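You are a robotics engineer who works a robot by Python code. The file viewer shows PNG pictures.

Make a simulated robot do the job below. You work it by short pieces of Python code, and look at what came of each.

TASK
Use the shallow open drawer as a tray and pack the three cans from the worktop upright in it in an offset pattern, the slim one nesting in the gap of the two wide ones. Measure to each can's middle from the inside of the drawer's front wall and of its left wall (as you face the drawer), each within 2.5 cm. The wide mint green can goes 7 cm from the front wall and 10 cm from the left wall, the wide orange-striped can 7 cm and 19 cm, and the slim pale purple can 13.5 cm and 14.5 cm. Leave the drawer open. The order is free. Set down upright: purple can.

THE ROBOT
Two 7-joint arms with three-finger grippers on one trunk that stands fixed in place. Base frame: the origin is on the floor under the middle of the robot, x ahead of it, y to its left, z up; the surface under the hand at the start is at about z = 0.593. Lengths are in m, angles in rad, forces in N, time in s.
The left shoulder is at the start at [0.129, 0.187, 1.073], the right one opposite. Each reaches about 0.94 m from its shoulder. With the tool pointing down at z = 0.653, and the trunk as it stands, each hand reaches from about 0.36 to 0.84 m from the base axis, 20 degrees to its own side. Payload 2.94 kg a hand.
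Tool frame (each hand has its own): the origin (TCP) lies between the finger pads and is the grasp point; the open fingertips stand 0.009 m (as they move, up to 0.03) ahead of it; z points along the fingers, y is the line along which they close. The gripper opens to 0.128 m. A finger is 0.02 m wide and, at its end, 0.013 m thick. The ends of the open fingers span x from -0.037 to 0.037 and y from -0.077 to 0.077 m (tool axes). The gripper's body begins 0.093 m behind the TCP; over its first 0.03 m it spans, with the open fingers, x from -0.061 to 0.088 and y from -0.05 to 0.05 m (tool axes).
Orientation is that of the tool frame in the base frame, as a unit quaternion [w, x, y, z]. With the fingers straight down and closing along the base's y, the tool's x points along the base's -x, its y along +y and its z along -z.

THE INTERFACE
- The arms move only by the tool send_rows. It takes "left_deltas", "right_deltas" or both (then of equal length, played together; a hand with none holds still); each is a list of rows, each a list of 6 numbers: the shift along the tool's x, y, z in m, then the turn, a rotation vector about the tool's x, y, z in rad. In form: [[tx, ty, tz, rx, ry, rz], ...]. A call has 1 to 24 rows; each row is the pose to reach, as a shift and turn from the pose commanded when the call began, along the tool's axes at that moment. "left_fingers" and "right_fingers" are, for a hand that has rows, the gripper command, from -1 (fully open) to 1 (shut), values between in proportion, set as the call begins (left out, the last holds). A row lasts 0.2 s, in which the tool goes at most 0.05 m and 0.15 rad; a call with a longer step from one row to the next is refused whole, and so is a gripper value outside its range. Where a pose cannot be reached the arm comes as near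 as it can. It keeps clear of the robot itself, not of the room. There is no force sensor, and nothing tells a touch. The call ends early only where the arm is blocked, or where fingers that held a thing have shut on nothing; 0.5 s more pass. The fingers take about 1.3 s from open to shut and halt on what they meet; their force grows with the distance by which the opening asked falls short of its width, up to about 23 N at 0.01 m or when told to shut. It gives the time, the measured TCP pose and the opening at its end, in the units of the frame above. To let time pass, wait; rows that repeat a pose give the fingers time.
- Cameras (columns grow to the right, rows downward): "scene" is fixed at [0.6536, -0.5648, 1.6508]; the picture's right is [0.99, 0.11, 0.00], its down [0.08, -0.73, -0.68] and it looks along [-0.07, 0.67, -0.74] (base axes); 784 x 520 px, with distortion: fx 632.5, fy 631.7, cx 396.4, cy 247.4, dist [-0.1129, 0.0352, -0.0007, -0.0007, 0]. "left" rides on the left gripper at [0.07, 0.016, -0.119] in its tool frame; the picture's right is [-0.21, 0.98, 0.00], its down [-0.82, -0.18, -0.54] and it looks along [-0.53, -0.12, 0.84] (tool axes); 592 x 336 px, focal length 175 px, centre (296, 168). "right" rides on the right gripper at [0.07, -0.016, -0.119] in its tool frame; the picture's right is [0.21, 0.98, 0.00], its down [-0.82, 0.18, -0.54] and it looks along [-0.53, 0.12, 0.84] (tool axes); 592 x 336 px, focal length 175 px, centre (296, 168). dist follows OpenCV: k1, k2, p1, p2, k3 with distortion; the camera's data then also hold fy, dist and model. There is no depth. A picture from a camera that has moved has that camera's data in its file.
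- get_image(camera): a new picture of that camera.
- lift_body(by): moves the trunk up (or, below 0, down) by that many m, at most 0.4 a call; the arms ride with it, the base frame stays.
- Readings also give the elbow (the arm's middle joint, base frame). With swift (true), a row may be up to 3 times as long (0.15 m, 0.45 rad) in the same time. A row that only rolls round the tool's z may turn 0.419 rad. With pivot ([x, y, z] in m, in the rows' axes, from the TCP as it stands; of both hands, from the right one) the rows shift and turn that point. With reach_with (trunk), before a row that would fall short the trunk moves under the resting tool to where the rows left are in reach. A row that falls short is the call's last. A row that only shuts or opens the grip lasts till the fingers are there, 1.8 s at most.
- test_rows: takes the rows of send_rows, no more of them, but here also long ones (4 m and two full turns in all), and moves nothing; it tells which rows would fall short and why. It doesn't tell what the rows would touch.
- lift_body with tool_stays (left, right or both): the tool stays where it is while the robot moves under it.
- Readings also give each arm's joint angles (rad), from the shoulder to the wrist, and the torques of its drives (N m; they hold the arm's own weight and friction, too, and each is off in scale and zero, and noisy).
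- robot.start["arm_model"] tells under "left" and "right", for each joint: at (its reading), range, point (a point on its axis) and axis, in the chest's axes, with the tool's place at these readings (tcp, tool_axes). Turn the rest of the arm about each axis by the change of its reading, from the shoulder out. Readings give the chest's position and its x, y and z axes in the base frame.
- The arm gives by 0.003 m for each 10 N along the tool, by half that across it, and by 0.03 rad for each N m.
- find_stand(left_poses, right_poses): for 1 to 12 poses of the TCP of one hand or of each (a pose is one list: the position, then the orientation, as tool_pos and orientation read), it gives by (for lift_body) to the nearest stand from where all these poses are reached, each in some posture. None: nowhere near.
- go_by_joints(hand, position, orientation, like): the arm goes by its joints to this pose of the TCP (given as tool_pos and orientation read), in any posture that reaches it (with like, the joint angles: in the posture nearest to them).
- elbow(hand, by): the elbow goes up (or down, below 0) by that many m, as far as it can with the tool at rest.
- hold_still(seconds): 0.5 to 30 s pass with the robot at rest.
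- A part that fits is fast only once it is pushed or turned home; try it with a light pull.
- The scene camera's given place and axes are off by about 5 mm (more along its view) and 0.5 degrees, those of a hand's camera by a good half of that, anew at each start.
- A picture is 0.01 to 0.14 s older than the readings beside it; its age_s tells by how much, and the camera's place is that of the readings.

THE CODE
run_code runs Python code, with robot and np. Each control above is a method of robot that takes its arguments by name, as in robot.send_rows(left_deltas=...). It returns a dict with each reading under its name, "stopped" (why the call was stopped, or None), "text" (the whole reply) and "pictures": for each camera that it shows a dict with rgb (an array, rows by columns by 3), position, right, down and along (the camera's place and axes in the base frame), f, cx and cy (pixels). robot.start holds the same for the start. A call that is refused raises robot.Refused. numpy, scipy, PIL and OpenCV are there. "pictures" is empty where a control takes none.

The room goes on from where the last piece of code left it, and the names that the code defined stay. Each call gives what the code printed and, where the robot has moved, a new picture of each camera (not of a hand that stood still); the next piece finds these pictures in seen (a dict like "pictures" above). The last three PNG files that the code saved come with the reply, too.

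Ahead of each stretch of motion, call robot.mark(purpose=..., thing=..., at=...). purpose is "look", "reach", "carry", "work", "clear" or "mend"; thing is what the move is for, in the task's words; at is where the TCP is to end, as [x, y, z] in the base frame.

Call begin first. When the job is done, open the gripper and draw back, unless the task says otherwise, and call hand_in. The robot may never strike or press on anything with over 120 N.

Request:
begin()

```text
The code runs in /workdir/runs/start0.
t: 0.0
left_tool_pos: [0.4262, 0.2349, 1.1142]
left_orientation: [0.0, 0.0, 1.0, 0.0]
left_finger_gap: 0.128
left_joint angles: [2.429, 1.662, -0.998, 2.072, -0.925, 2.011, -1.993]
left_joint torques: [12.25, -0.12, 7.62, -4.65, -0.03, 0.05, 0.03]
left_elbow: [0.2834, 0.4963, 1.1906]
right_tool_pos: [0.5617, -0.16, 1.1305]
right_orientation: [0.0, 0.0, 1.0, 0.0]
right_finger_gap: 0.1279
right_joint angles: [2.503, 1.276, -1.164, 1.637, -1.145, 2.011, -2.094]
right_joint torques: [22.11, 2.9, 11.39, -4.06, -0.07, -0.25, 0.17]
right_elbow: [0.3856, -0.4041, 1.2116]
trunk travel left (down, up): [-0.264, 0.283]
chest position: [0.0797, -0.0002, 1.0634]
chest axes: [[0.8059, 0.0, -0.5921], [0.0, 1.0, 0.0], [0.5921, 0.0, 0.8059]]
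at 0 s; pictures: scene, right, left
```

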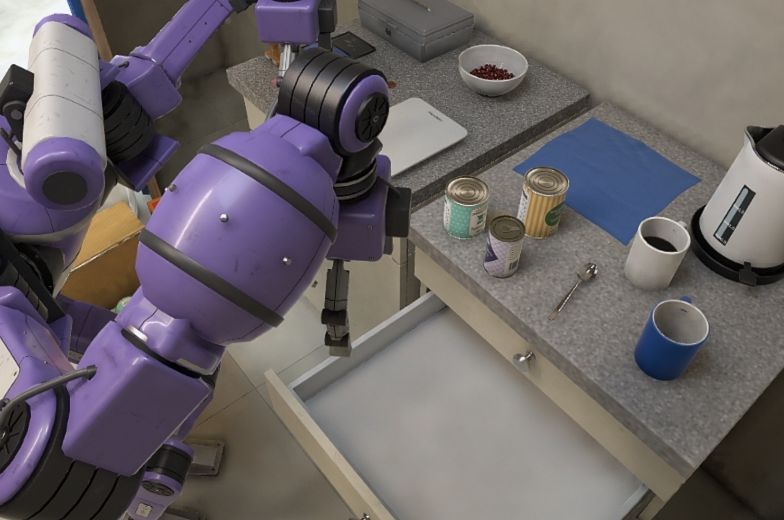

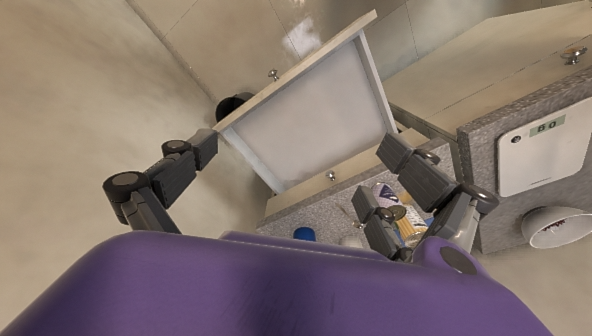

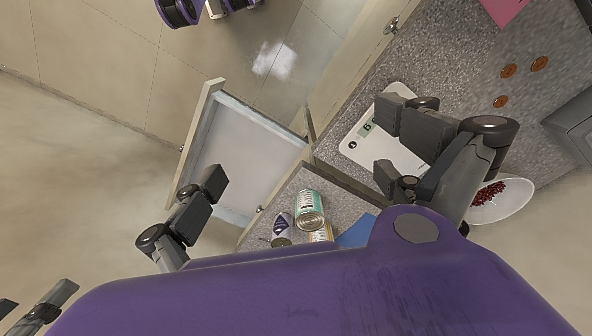

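```python
import cv2, json
from PIL import Image
s=robot.start
print(s.keys())
P=s['pictures']
for k,p in P.items():
    print(k,{a:b for a,b in p.items() if a!='rgb'})
    Image.fromarray(p['rgb']).save(f'{k}0.png')
print(s['arm_model'])
def crop(p,box,sc,name):
    im=Image.fromarray(p['rgb']).crop(box)
    im=im.resize((im.width*sc,im.height*sc),Image.BICUBIC); im.save(name)
crop(P['scene'],(420,140,620,300),6,'a.png')
crop(P['scene'],(240,230,700,520),3,'b.png')
```

```text
dict_keys(['stopped', 'text', 't', 'left_tool_pos', 'left_orientation', 'left_finger_gap', 'left_joint angles', 'left_joint torques', 'left_elbow', 'right_tool_pos', 'right_orientation', 'right_finger_gap', 'right_joint angles', 'right_joint torques', 'right_elbow', 'trunk travel left (down, up)', 'chest position', 'chest axes', 'pictures', 'arm_model'])
scene {'position': array([ 0.6536, -0.5648,  1.6508]), 'right': array([0.9941, 0.1083, 0.    ]), 'down': array([ 0.0798, -0.733 , -0.6755]), 'along': array([-0.0731,  0.6716, -0.7373]), 'f': 632.5, 'cx': 396.4, 'cy': 247.4, 'fy': 631.7, 'dist': array([-0.1129,  0.0352, -0.0007, -0.0007,  0.    ]), 'model': 'radial', 'age_s': 0.063}
right {'position': array([ 0.4916, -0.1738,  1.2507]), 'right': array([-0.2135,  0.9769, -0.    ]), 'down': array([0.8217, 0.1797, 0.5408]), 'along': array([ 0.5284,  0.1154, -0.8411]), 'f': 175.3, 'cx': 296.0, 'cy': 168.0, 'age_s': 0.049}
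left {'position': array([0.3562, 0.2527, 1.2352]), 'right': array([0.2147, 0.9767, 0.0011]), 'down': array([ 0.8207, -0.181 ,  0.542 ]), 'along': array([ 0.5295, -0.1155, -0.8405]), 'f': 175.3, 'cx': 296.0, 'cy': 168.0, 'age_s': 0.053}
{'left': {'at': [2.42863, 1.66225, -0.99763, 2.07118, -0.92485, 2.00992, -1.99247], 'range': [[-1.15192, 2.96706], [-0.40143, 2.56563], [-2.56563, 2.56563], [0.03491, 2.51327], [-2.86234, 2.86234], [-2.00713, 2.00713], [-3.00197, 3.00197]], 'point': [[0.02, 0.1256, 0.0], [0.0341, 0.1874, 0.0362], [0.0489, 0.2844, 0.0841], [0.0874, 0.4965, 0.2234], [0.0981, 0.4254, 0.3092], [0.1088, 0.2368, 0.4378], [0.1413, 0.2368, 0.3935]], 'axis': [[0.0, -0.9553, -0.2955], [-0.7564, -0.1933, 0.6249], [-0.1354, -0.8884, -0.4387], [0.9826, -0.0635, -0.1748], [-0.0469, 0.8252, -0.5629], [0.7352, 0.41, 0.5399], [-0.5922, 0.0008, 0.8058]], 'slides': [False, False, False, False, False, False, False], 'tcp': [0.2497, 0.2366, 0.2461], 'tool_axes': [[-0.8058, -0.0008, -0.5922], [-0.0001, 1.0, -0.0011], [0.5922, -0.0008, -0.8058]]}, 'right': {'at': [2.5028, 1.27584, -1.16326, 1.63642, -1.14476, 2.00992, -2.09527], 'range': [[-1.15192, 2.96706], [-0.40143, 2.56563], [-2.56563, 2.56563], [0.03491, 2.51327], [-2.86234, 2.86234], [-2.00713, 2.00713], [-3.00197, 3.00197]], 'point': [[0.02, -0.1256, 0.0], [0.0329, -0.1871, 0.0371], [0.0694, -0.259, 0.1108], [0.1587, -0.4035, 0.3032], [0.1816, -0.3383, 0.3913], [0.2074, -0.1593, 0.531], [0.24, -0.1593, 0.4867]], 'axis': [[0.0, -0.9553, 0.2955], [0.8028, -0.1762, -0.5696], [0.3341, -0.6582, 0.6746], [-0.9328, -0.1283, 0.3369], [0.113, 0.7834, 0.6112], [-0.6972, 0.5008, -0.513], [0.5927, 0.0001, -0.8054]], 'slides': [False, False, False, False, False, False, False], 'tcp': [0.3484, -0.1593, 0.3393], 'tool_axes': [[-0.8054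, 0.0001, -0.5927], [0.0, 1.0, 0.0002], [0.5927, 0.0001, -0.8054]]}}
at 0 s; pictures: left0.png, a.png, b.png
```

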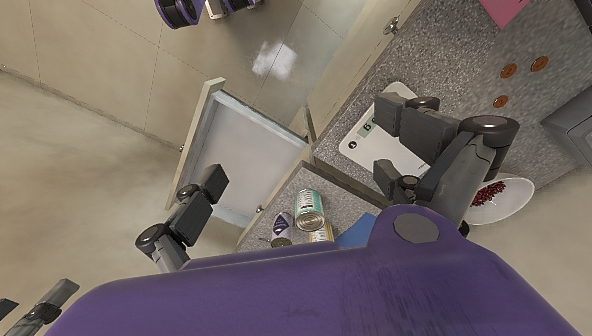

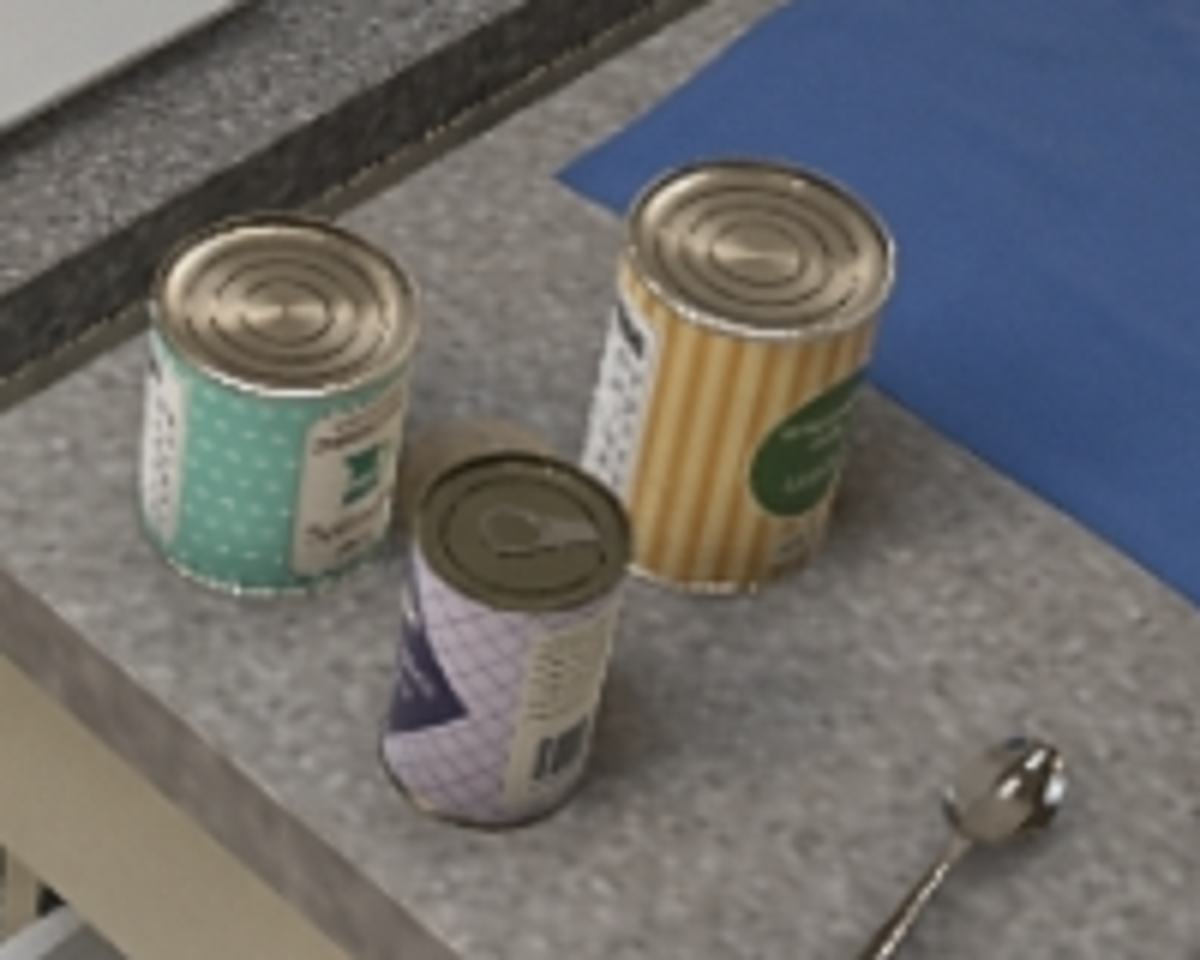

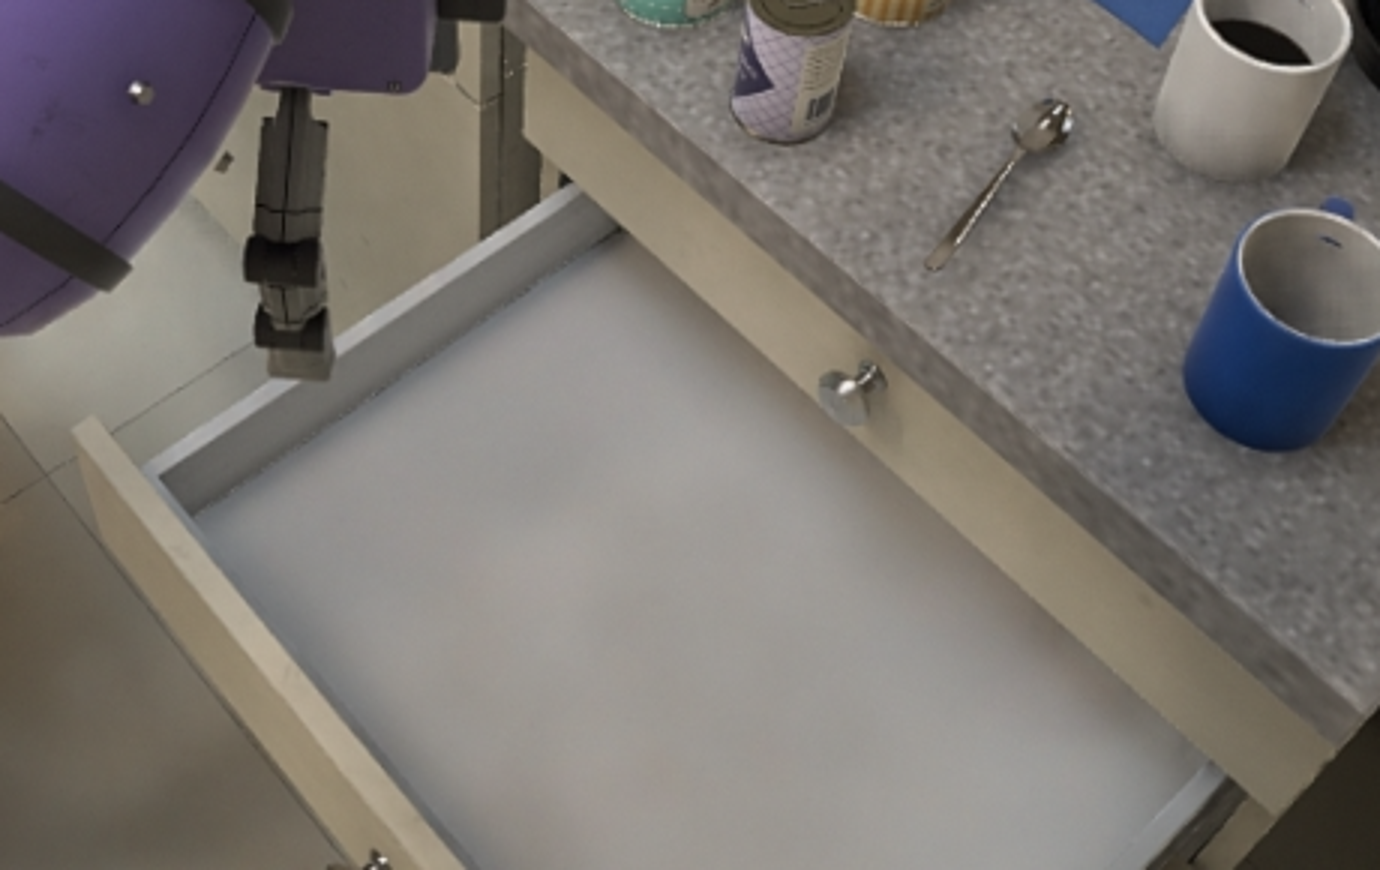

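```python
crop(P['right'],(200,0,460,260),5,'a.png')
crop(P['left'],(150,60,370,260),6,'b.png')
crop(P['scene'],(250,340,370,440),10,'c.png')
```

```text
at 0 s; pictures: a.png, b.png, c.png
```

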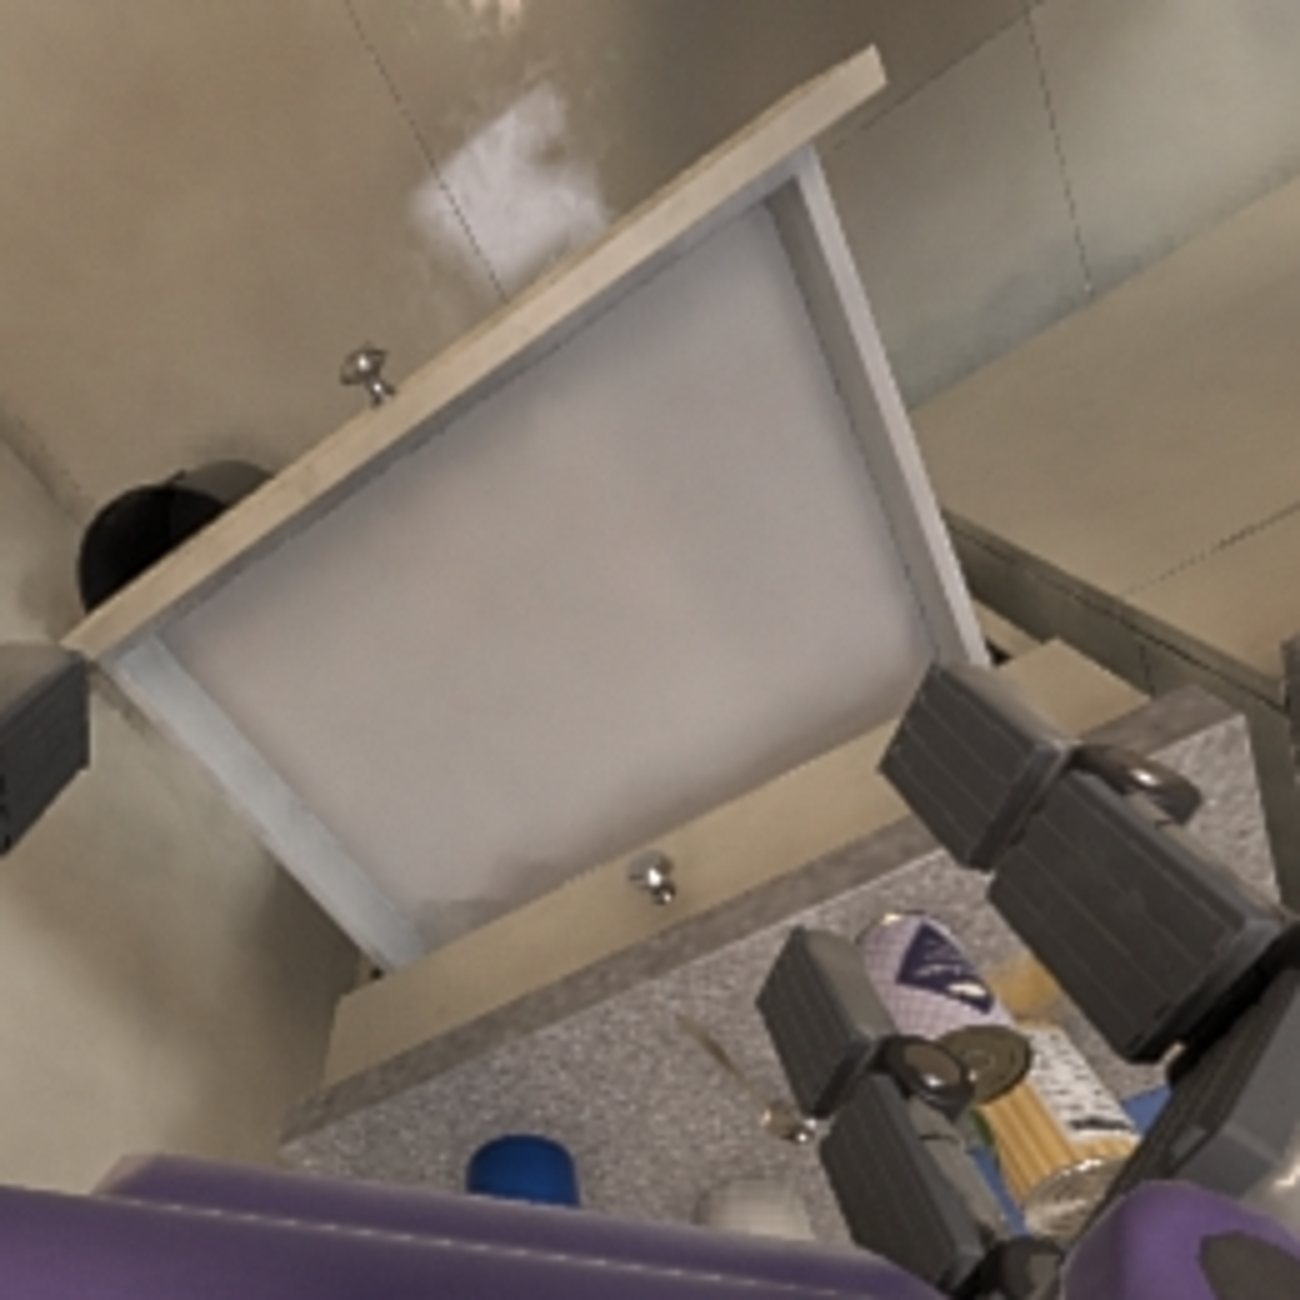

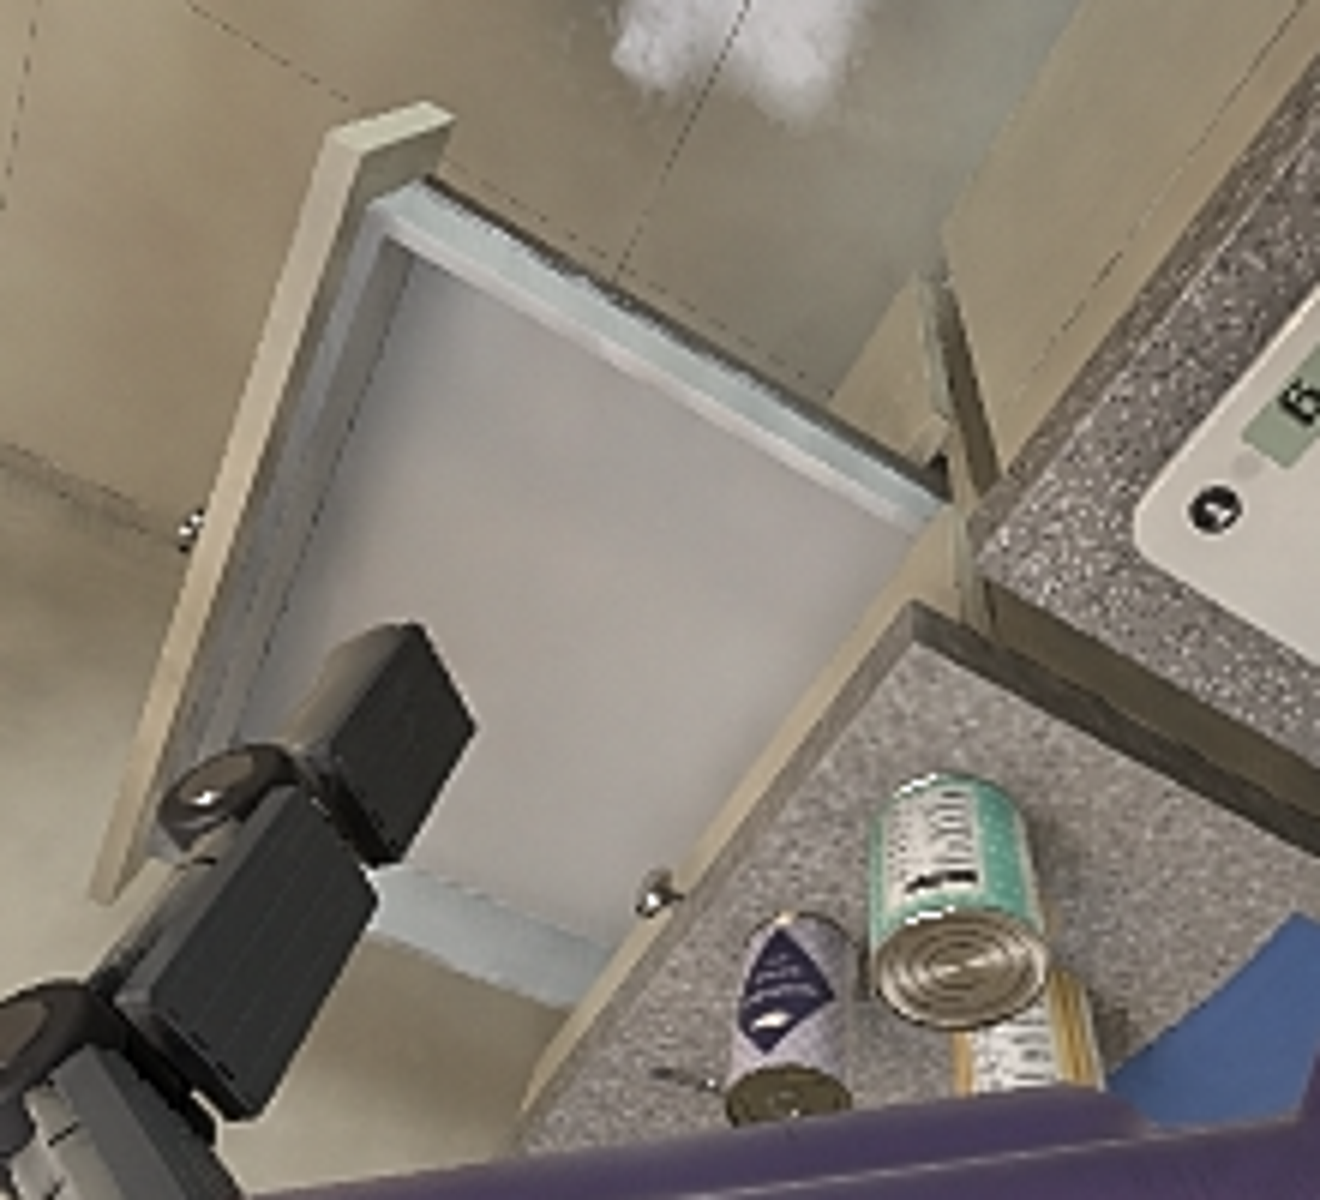

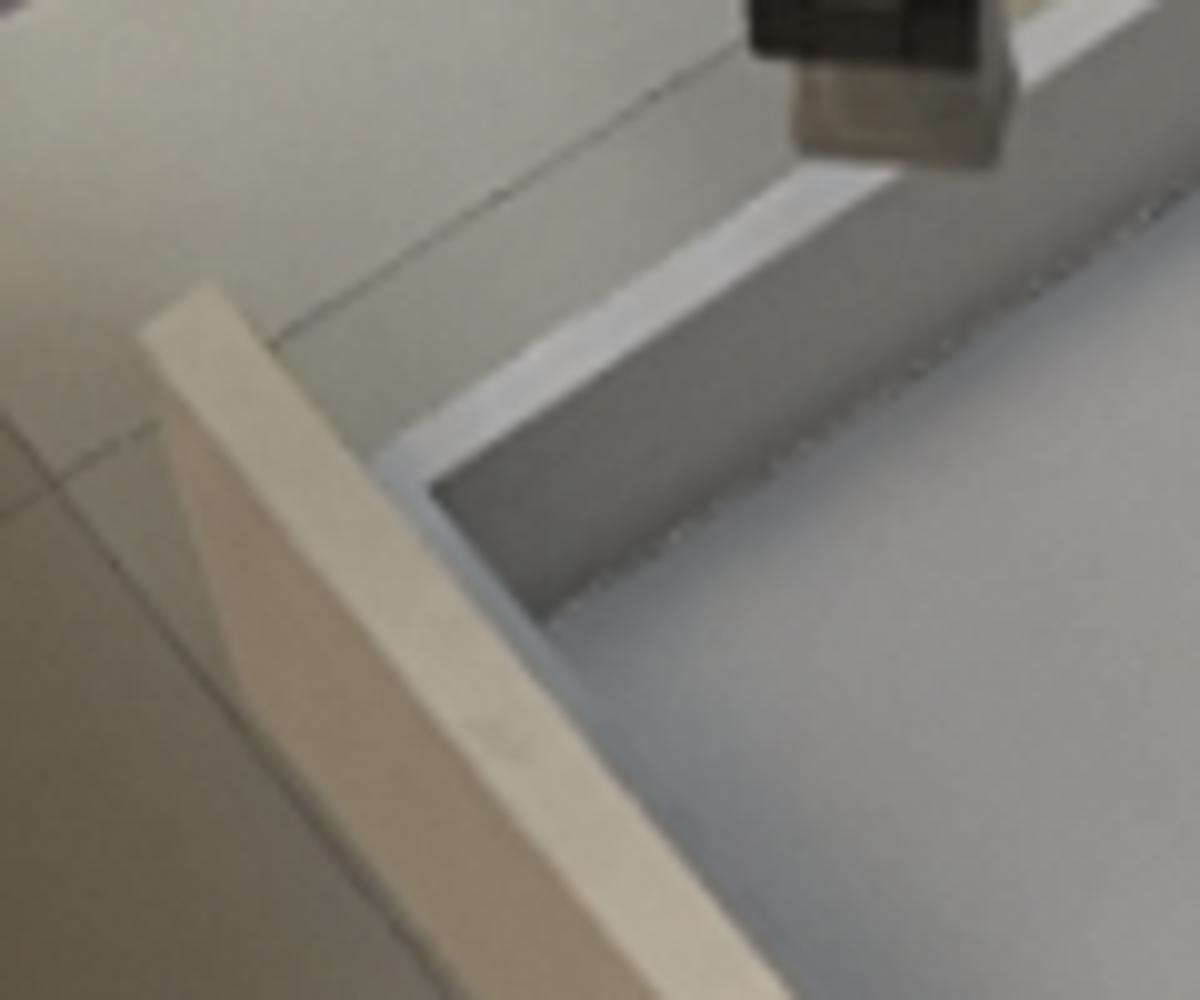

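```python
from scipy.spatial.transform import Rotation as Rot
from scipy.optimize import least_squares
np.set_printoptions(precision=4,suppress=True)
def ray(p,u,v):
    fy=p.get('fy',p['f'])
    if 'dist' in p:
        K=np.array([[p['f'],0,p['cx']],[0,fy,p['cy']],[0,0,1]])
        x,y=cv2.undistortPoints(np.array([[[u,v]]],float),K,np.array(p['dist'],float))[0,0]
    else:
        x,y=(u-p['cx'])/p['f'],(v-p['cy'])/fy
    d=np.array(p['along'])+x*np.array(p['right'])+y*np.array(p['down'])
    return np.array(p['position'],float),d/np.linalg.norm(d)
def proj(p,X):
    X=np.atleast_2d(X)-np.array(p['position'])
    z=X@p['along'];x=X@p['right']/z;y=X@p['down']/z
    if 'dist' in p:
        k1,k2,p1,p2,k3=p['dist'];r2=x*x+y*y;c=1+k1*r2+k2*r2**2+k3*r2**3
        x,y=x*c+2*p1*x*y+p2*(r2+2*x*x),y*c+p1*(r2+2*y*y)+2*p2*x*y
    return np.stack([p['cx']+p['f']*x,p['cy']+p.get('fy',p['f'])*y],1)
def tri(obs):
    A=np.zeros((3,3));b=np.zeros(3)
    rs=[ray(*o) for o in obs]
    for o,d in rs:
        M=np.eye(3)-np.outer(d,d);A+=M;b+=M@o
    X=np.linalg.solve(A,b)
    return X,[round(float(np.linalg.norm(np.cross(X-o,d))),4) for o,d in rs]
def onz(p,u,v,z):
    o,d=ray(p,u,v);return o+d*(z-o[2])/d[2]
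S,R_,L=P['scene'],P['right'],P['left']
r=lambda X,Y:(R_,200+X/5,Y/5)
l=lambda X,Y:(L,150+X/6,60+Y/6)
sc=lambda X,Y:(S,250+X/10,340+Y/10)
sa=lambda X,Y:(S,420+X/6,140+Y/6)
sb=lambda X,Y:(S,240+X/3,230+Y/3)
F={
'panel_outer_top_left':[sc(137,332),r(873,45),l(332,133)],
'panel_inner_top_left':[sc(212,285),r(887,82),l(361,153)],
'inner_top_corner':[sc(428,487),r(796,176),l(386,235)],
'floor_corner':[r(764,204),l(414,256)],
'worktop_left':[r(1243,714),l(915,642)],
'worktop_right':[r(281,1146),sb(1365,712)],
'knob':[r(651,873),sb(842,397),l(652,895)],
'mint_top':[sa(286,306),l(961,970)],
'purple_top':[sa(523,532),l(789,1102),r(978,1063)],
'orange_top':[sa(760,248),r(1085,1198)],
'panel_outer_top_right':[r(62,642),l(89,893)],
'spoon end':[sb(932,267),r(678,1016)],
}
T={}
for k,o in F.items():
    T[k],e=tri(o);print(k,T[k],e)
```

```text
panel_outer_top_left [ 0.361  -0.0106  0.6891] [0.0029, 0.0018, 0.0034]
panel_inner_top_left [0.3723 0.0002 0.6914] [0.0035, 0.0027, 0.0028]
inner_top_corner [ 0.4118 -0.0195  0.6616] [0.003, 0.0019, 0.0028]
floor_corner [ 0.4269 -0.0225  0.6363] [0.0037, 0.0037]
worktop_left [0.5863 0.2183 0.8684] [0.0014, 0.0014]
worktop_right [ 1.0087 -0.1982  0.8622] [0.0023, 0.0023]
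knob [0.798  0.0112 0.7656] [0.0004, 0.0025, 0.0029]
mint_top [0.6884 0.2128 0.9515] [0.0027, 0.0027]
purple_top [0.7505 0.1265 0.9565] [0.0013, 0.0022, 0.001]
orange_top [0.8124 0.2156 0.9752] [0.0036, 0.0036]
panel_outer_top_right [ 0.7471 -0.3864  0.7209] [0.0107, 0.0107]
spoon end [0.8254 0.0197 0.8733] [0.0016, 0.0016]
at 0 s; pictures: none, as the robot has not moved
```

```python
def Rdown(yaw):  # yaw about base z from the start orientation
    return Rot.from_euler('z',yaw)*Rot.from_quat([0,1,0,0])
def q(R):
    x,y,z,w=R.as_quat();return [w,x,y,z]
def pose(p,yaw): return [float(a) for a in list(p)+q(Rdown(yaw))]
for h in ['left','right']:
    for n,p in [('mint',(0.688,0.213,0.92)),('purple',(0.75,0.127,0.925)),('orange',(0.812,0.216,0.945)),('orange up',(0.812,0.216,1.02)),('t',(0.6,-0.1,0.66)),('t2',(0.53,-0.04,0.65))]:
        try:
            o=robot.find_stand(**{h+'_poses':[pose(p,0)]})
            print(h,n,o['text'])
        except robot.Refused as e: print(h,n,'refused',e)
crop(L,(290,0,592,240),4,'a.png')
crop(R_,(400,0,592,260),5,'b.png')
crop(S,(200,0,620,300),3,'c.png')
```

```text
left mint by: 0.0
left purple by: 0.0
left orange by: None
left orange up by: None
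left t by: -0.1
left t2 by: 0.0
right mint by: None
right purple by: None
right orange by: None
right orange up by: None
right t by: 0.0
right t2 by: 0.0
at 0 s; pictures: scene, a.png, b.png, c.png
```

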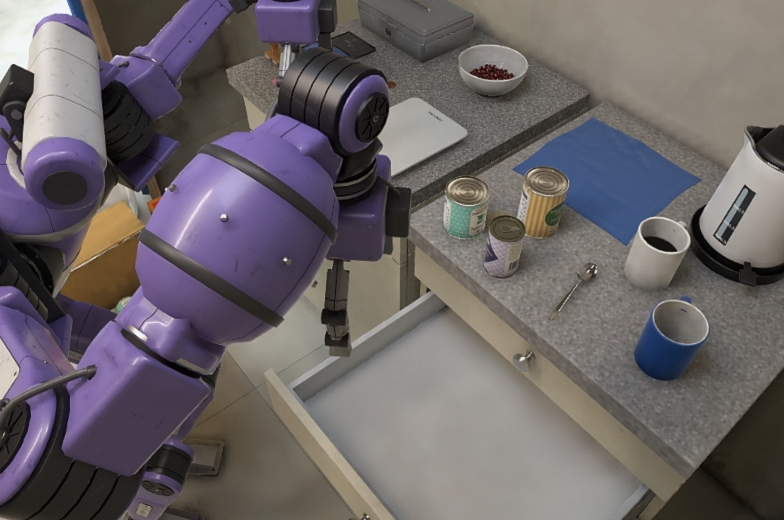

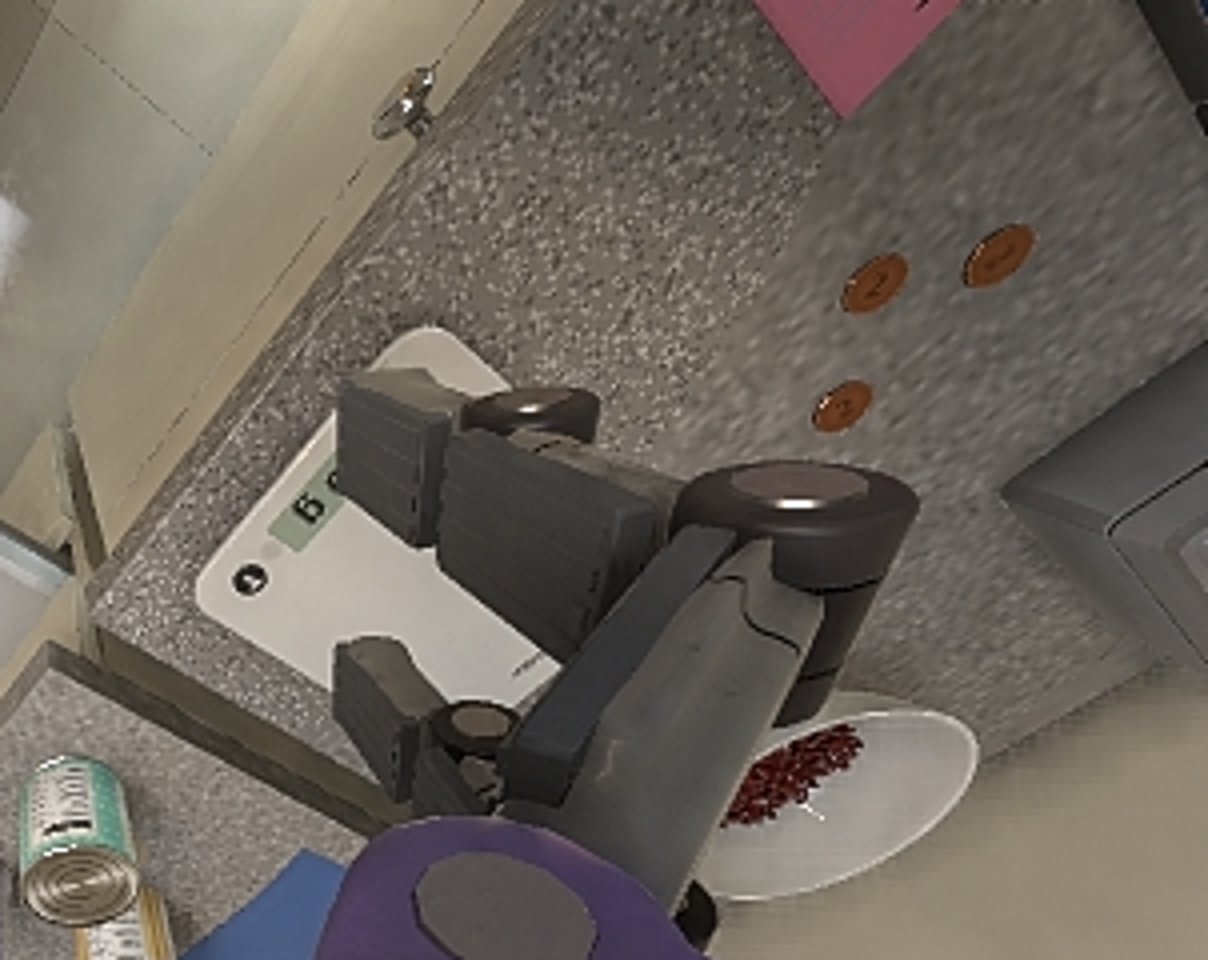

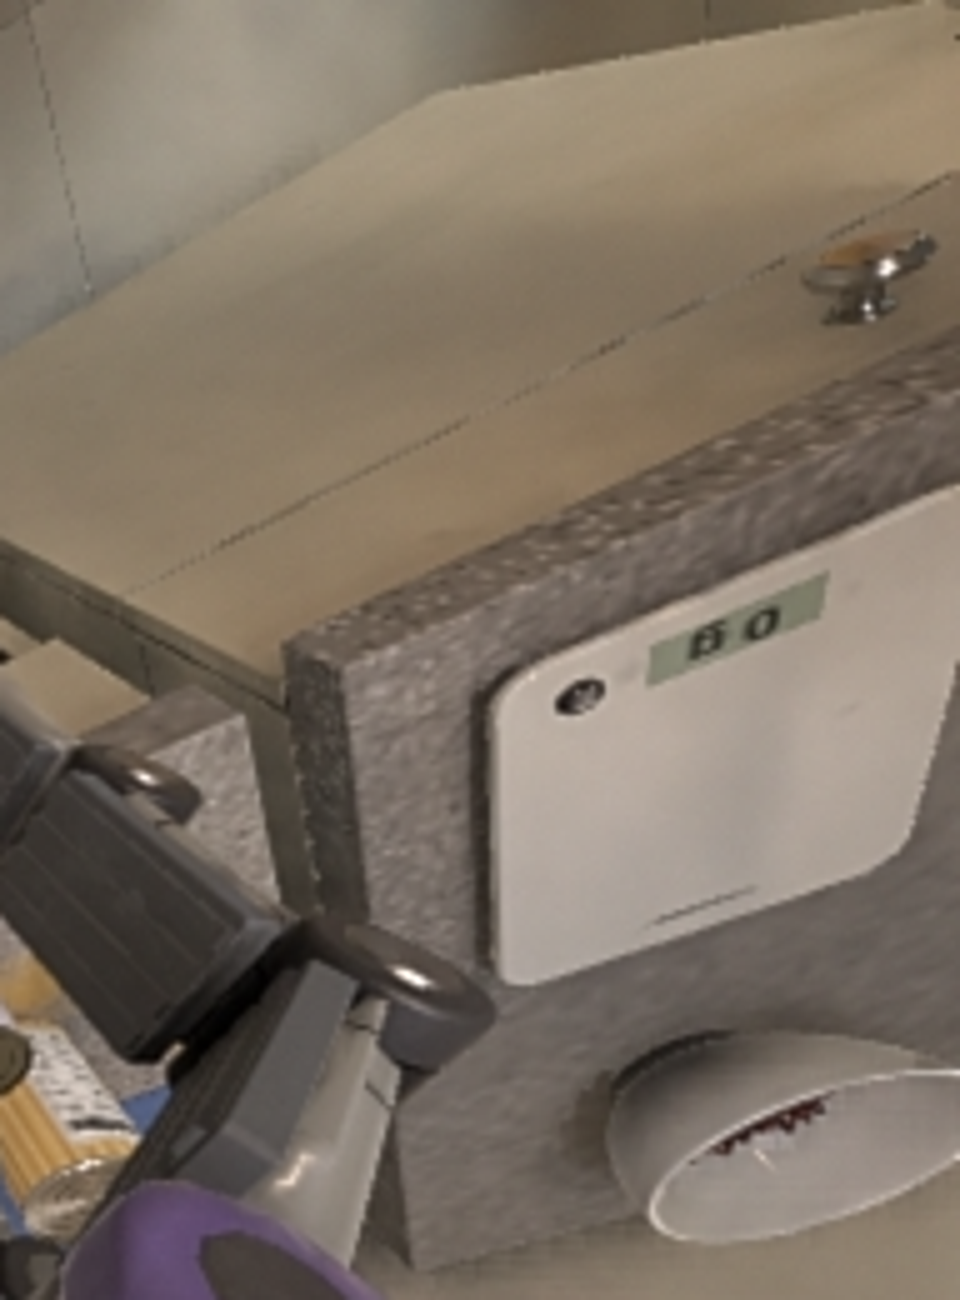

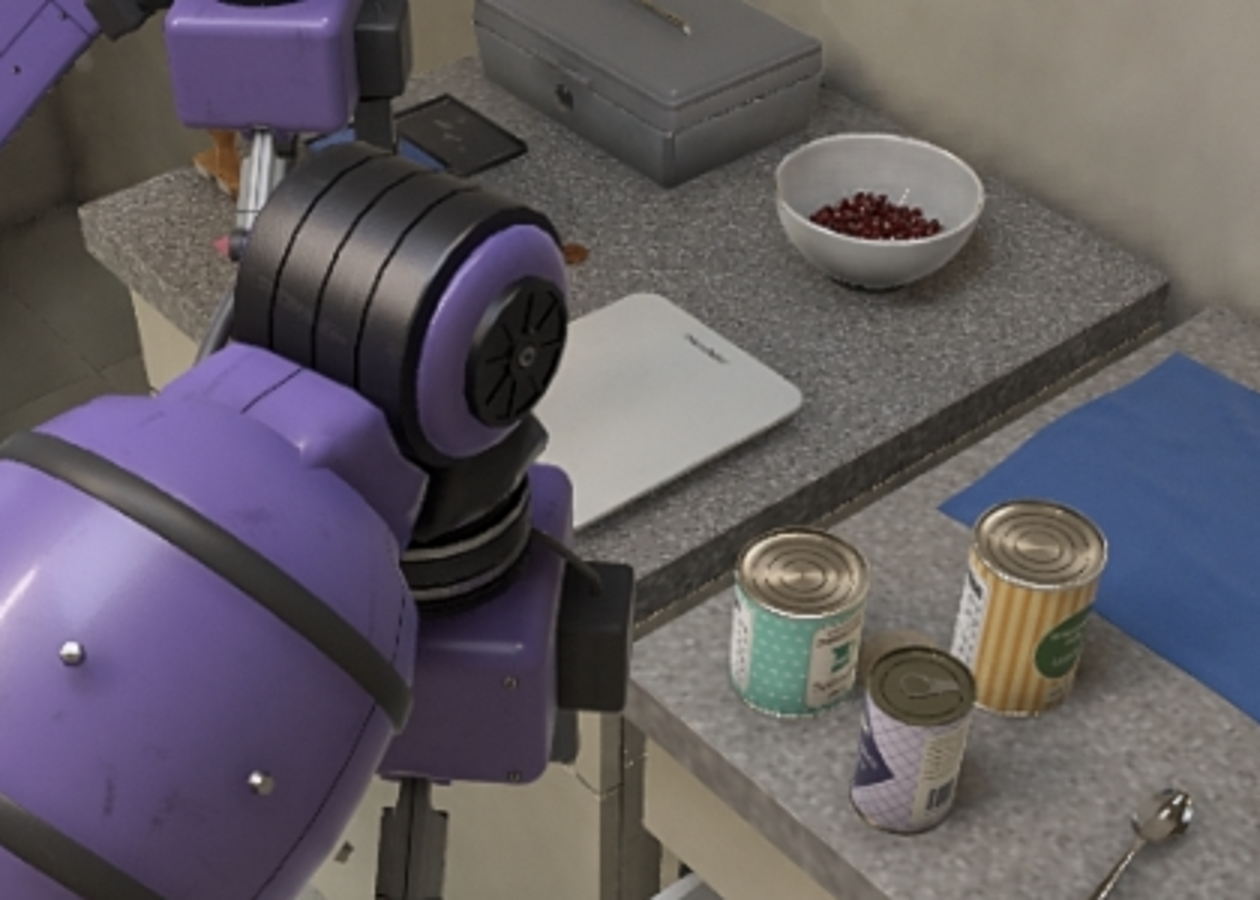

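```python
l2=lambda X,Y:(L,290+X/4,Y/4)
r2=lambda X,Y:(R_,400+X/5,Y/5)
s2=lambda X,Y:(S,200+X/3,Y/3)
print('counter corner',tri([l2(95,612),r2(342,665)]))
print('counter back',tri([s2(1168,280),r2(415,1272)]))
print('scale button',tri([l2(250,578),r2(580,696)]))
print('knob2',tri([l2(400,100),r2(872,255)]))
# bundle
pts={
'a':[sc(137,332),r(873,45),l(332,133)],
'b':[sc(212,285),r(887,82),l(361,153)],
'knob':[r(651,873),sb(842,397),l(652,895)],
'mint':[sa(286,306),l(961,970)],
'purple':[sa(523,532),l(789,1102),r(978,1063)],
'orange':[sa(760,248),r(1085,1198)],
'spoon':[sb(932,267),r(678,1016)],
'btn':[l2(250,578),r2(580,696)],
'cb':[s2(1168,280),r2(415,1272)],
'cc':[l2(95,612),r2(342,665)],
}
names=list(pts)
# lines in drawer frame: (axis, fixed-coordinate name, z name)
lines=[
(('v','zero','zw'),[sc(428,487),sc(890,182),sc(1155,5),sb(583,192),r(796,176),r(972,660),l(386,235),l(908,540)]),
(('v','zero','zf'),[sc(545,625),sc(940,352),sc(1190,190),sb(622,232),r(764,204),r(930,650)]),
(('u','zero','zw'),[sc(428,487),sc(545,625),r(796,176),l(386,235)]),
(('u','zero','zf'),[l(414,256),l(318,520),l(262,668)]),
(('u','vpi','zp'),[sc(212,285),sc(793,998),sb(468,868),r(887,82),l(361,153),l(108,905),r(100,660)]),
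(('u','vpo','zp'),[sc(137,332),sc(660,998),r(873,45),l(332,133),l(89,893)]),
(('u','vw','zt'),[r(1243,714),l(915,642),r(281,1146),sb(1365,712),sa(0,568),sa(455,958)]),
(('v','uw','zt'),[r(1243,714),l(915,642),sa(0,412),s2(1210,308)]),
]
pn=['vpi','vpo','vw','uw','zw','zf','zp','zt']
cams=[S,R_,L]
def adj(p,d):
    Rr=Rot.from_rotvec(d[3:]);o=dict(p)
    o['position']=np.array(p['position'])+d[:3]
    for k in['right','down','along']:o[k]=Rr.apply(np.array(p[k]))
    return o
def ci(p): return [i for i,c in enumerate(cams) if c is p][0]
def res(x):
    C=[adj(c,x[6*i:6*i+6]) for i,c in enumerate(cams)]
    ox,oy,th=x[18:21];D=dict(zip(pn,x[21:29]));D['zero']=0
    U=np.array([np.cos(th),np.sin(th),0]);V=np.array([-np.sin(th),np.cos(th),0])
    out=list(x[:18]/np.array([.004]*3+[.006]*3+([.002]*3+[.004]*3)*2))
    for i,n in enumerate(names):
        for p,u,v in pts[n]: out+=list((proj(C[ci(p)],x[29+3*i:32+3*i])[0]-[u,v])/0.6)
    for (ax,c,z),ob in lines:
        A=np.array([ox,oy,D[z]])+(V if ax=='u' else U)*D[c];dd=U if ax=='u' else V
        for p,u,v in ob:
            o,d=ray(C[ci(p)],u,v);n=np.cross(A-o,dd);n/=np.linalg.norm(n)
            out.append(n@d*p['f']/0.6)
    return np.array(out)
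x0=np.r_[np.zeros(18),0.412,-0.02,-0.78,-0.012,-0.03,0.29,-0.04,0.66,0.593,0.69,0.866,np.concatenate([tri(pts[n])[0] for n in names])]
so=least_squares(res,x0,loss='soft_l1');x=so.x
print(x[:18].reshape(3,6),x[18:21],np.degrees(x[20]),dict(zip(pn,x[21:29].round(4))))
for i,n in enumerate(names):print(n,x[29+3*i:32+3*i])
print(so.fun.round(1))
C0=[adj(c,x[6*i:6*i+6]) for i,c in enumerate(cams)];xb=x.copy()
```

```text
counter corner (array([0.556 , 0.2518, 0.8636]), [0.0016, 0.0016])
counter back (array([0.9447, 0.6285, 0.8824]), [0.0017, 0.0017])
scale button (array([0.541 , 0.3373, 0.8888]), [0.0006, 0.0006])
knob2 (array([0.346 , 0.4584, 0.7598]), [0.0011, 0.0011])
[[ 0.0002 -0.0014 -0.0028  0.0045  0.0008 -0.0078]
 [ 0.0002  0.0002  0.0011 -0.0003 -0.0047  0.0013]
 [-0.0003  0.0001 -0.0004 -0.0004  0.0015  0.0006]] [ 0.4145 -0.0186 -0.7795] -44.66207530254063 {'vpi': np.float64(-0.0132), 'vpo': np.float64(-0.0296), 'vw': np.float64(0.2879), 'uw': np.float64(-0.045), 'zw': np.float64(0.6649), 'zf': np.float64(0.5956), 'zp': np.float64(0.6931), 'zt': np.float64(0.8689)}
a [ 0.3632 -0.0091  0.6913]
b [0.3744 0.0016 0.6928]
knob [0.8004 0.0116 0.7644]
mint [0.6926 0.214  0.9494]
purple [0.7545 0.1276 0.9552]
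orange [0.8193 0.2247 0.9708]
spoon [0.8301 0.022  0.8726]
btn [0.5411 0.3377 0.8889]
cb [0.957  0.6465 0.8753]
cc [0.5564 0.2523 0.8636]
[ 0.  -0.3 -0.7  0.7  0.1 -1.3  0.1  0.1  0.5 -0.1 -1.2  0.3 -0.1  0.1
 -0.2 -0.1  0.4  0.1 -0.2  0.2  0.3  0.5 -0.2 -0.1 -0.3 -0.4 -0.7 -0.
  0.3  0.1 -0.4 -0.8  0.3 -0.4 -0.2 -0.1  0.  -0.  -0.1 -0.1 -0.5 -0.3
  0.6  0.1 -1.7  0.2  0.1  1.6  2.7  0.6 -0.2  0.5  0.7  0.8  0.2  0.5
 -0.  -0.5 -0.1 -0.3 -0.3 -0.1 -0.1 -0.1  0.   0.1  0.1  0.3  0.2 -0.5
 -0.2 -0.4 -0.7  0.5 -0.5 -1.2 -0.   2.8  0.7  1.6  0.3 -0.2  0.   0.1
  0.4 -0.4 -0.4  0.6  0.2 -1.   0.   0.5  0.5 -0.9 -0.3  0.5  0.2 -0.6
 -0.2 -0.7 -1.1  0.6 -0.6  0.3  1.4  0.4  0.1 -0.8  0.4]
at 0 s; pictures: none, as the robot has not moved
```

```python
from PIL import ImageDraw
def circ(c,rad,z,n=72):
    t=np.linspace(0,2*np.pi,n);return np.c_[c[0]+rad*np.cos(t),c[1]+rad*np.sin(t),np.full(n,z)]
def overlay(p,curves,box,scl,name,img=None):
    im=Image.fromarray(p['rgb'] if img is None else img).crop(box);im=im.resize((im.width*scl,im.height*scl),Image.BICUBIC)
    d=ImageDraw.Draw(im)
    for c in curves:
        uv=(proj(p,c)-box[:2])*scl
        d.line([tuple(a) for a in uv],fill=(255,0,0),width=1)
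    im.save(name)
rim={'mint':([(151,300),(420,308),(285,214),(290,397),(190,366),(385,366)],[(137,500),(175,572),(265,598),(350,573)]),
'purple':([(414,525),(633,535),(520,450),(525,613)],[(379,745),(410,805),(490,829),(565,798)]),
'orange':([(623,243),(896,252),(755,158),(770,339)],[(630,575),(710,594),(790,572)])}
cans={}
for n,(tp,bt) in rim.items():
    def f(y):
        o=[]
        for pp,z in((tp,y[3]),(bt,0.868)):
            for X,Y in pp:
                _,u,v=sa(X,Y);o.append(np.linalg.norm(onz(C0[0],u,v,z)[:2]-y[:2])-y[2])
        return o
    so=least_squares(f,[*xb[29+3*names.index(n):][:2],0.035,0.95]);cans[n]=so.x;print(n,so.x,so.x[3]-0.868,np.abs(so.fun).max())
cv=[circ(c,c[2],z) for c in cans.values() for z in(0.868,c[3])]
overlay(C0[0],cv,(420,140,620,300),5,'a.png')
overlay(C0[2],cv,(250,170,350,260),10,'b.png')
overlay(C0[1],cv,(350,170,450,260),10,'c.png')
AM=s['arm_model']
def fk(h,qq,rd):
    m=AM[h];Rm=np.eye(3);t=np.zeros(3);ps=[]
    for i in range(7):
        a=np.array(m['axis'][i]);a=a/np.linalg.norm(a);p=np.array(m['point'][i])
        ps.append(Rm@p+t)
        Ri=Rot.from_rotvec(a*(qq[i]-m['at'][i])).as_matrix()
        t=Rm@(p-Ri@p)+t;Rm=Rm@Ri
    Cx=np.array(rd['chest axes']).T;c=np.array(rd['chest position'])
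    return Cx@(Rm@np.array(m['tcp'])+t)+c, Cx@Rm@np.array(m['tool_axes']).T, np.array(ps)@Cx.T+c
print(fk('left',s['left_joint angles'],s))
```

```text
mint [0.6919 0.2178 0.0369 0.9472] 0.07923253191263413 0.0010615096076693337
purple [0.7548 0.1295 0.0286 0.954 ] 0.08596281615604473 0.0012951201607799903
orange [0.8195 0.2324 0.0374 0.9673] 0.09926483129096142 0.0013683561051822807
(array([0.4264, 0.2365, 1.1138]), array([[-1.    ,  0.0006, -0.0002],
       [ 0.0005,  1.    ,  0.0009],
       [ 0.0001,  0.0009, -1.    ]]), array([[0.0958, 0.1254, 1.0516],
       [0.1286, 0.1872, 1.0724],
       [0.1689, 0.2842, 1.1022],
       [0.2825, 0.4962, 1.1917],
       [0.3418, 0.4251, 1.2545],
       [0.4265, 0.2363, 1.3517],
       [0.4264, 0.2364, 1.2967]]))
at 0 s; pictures: a.png, b.png, c.png
```

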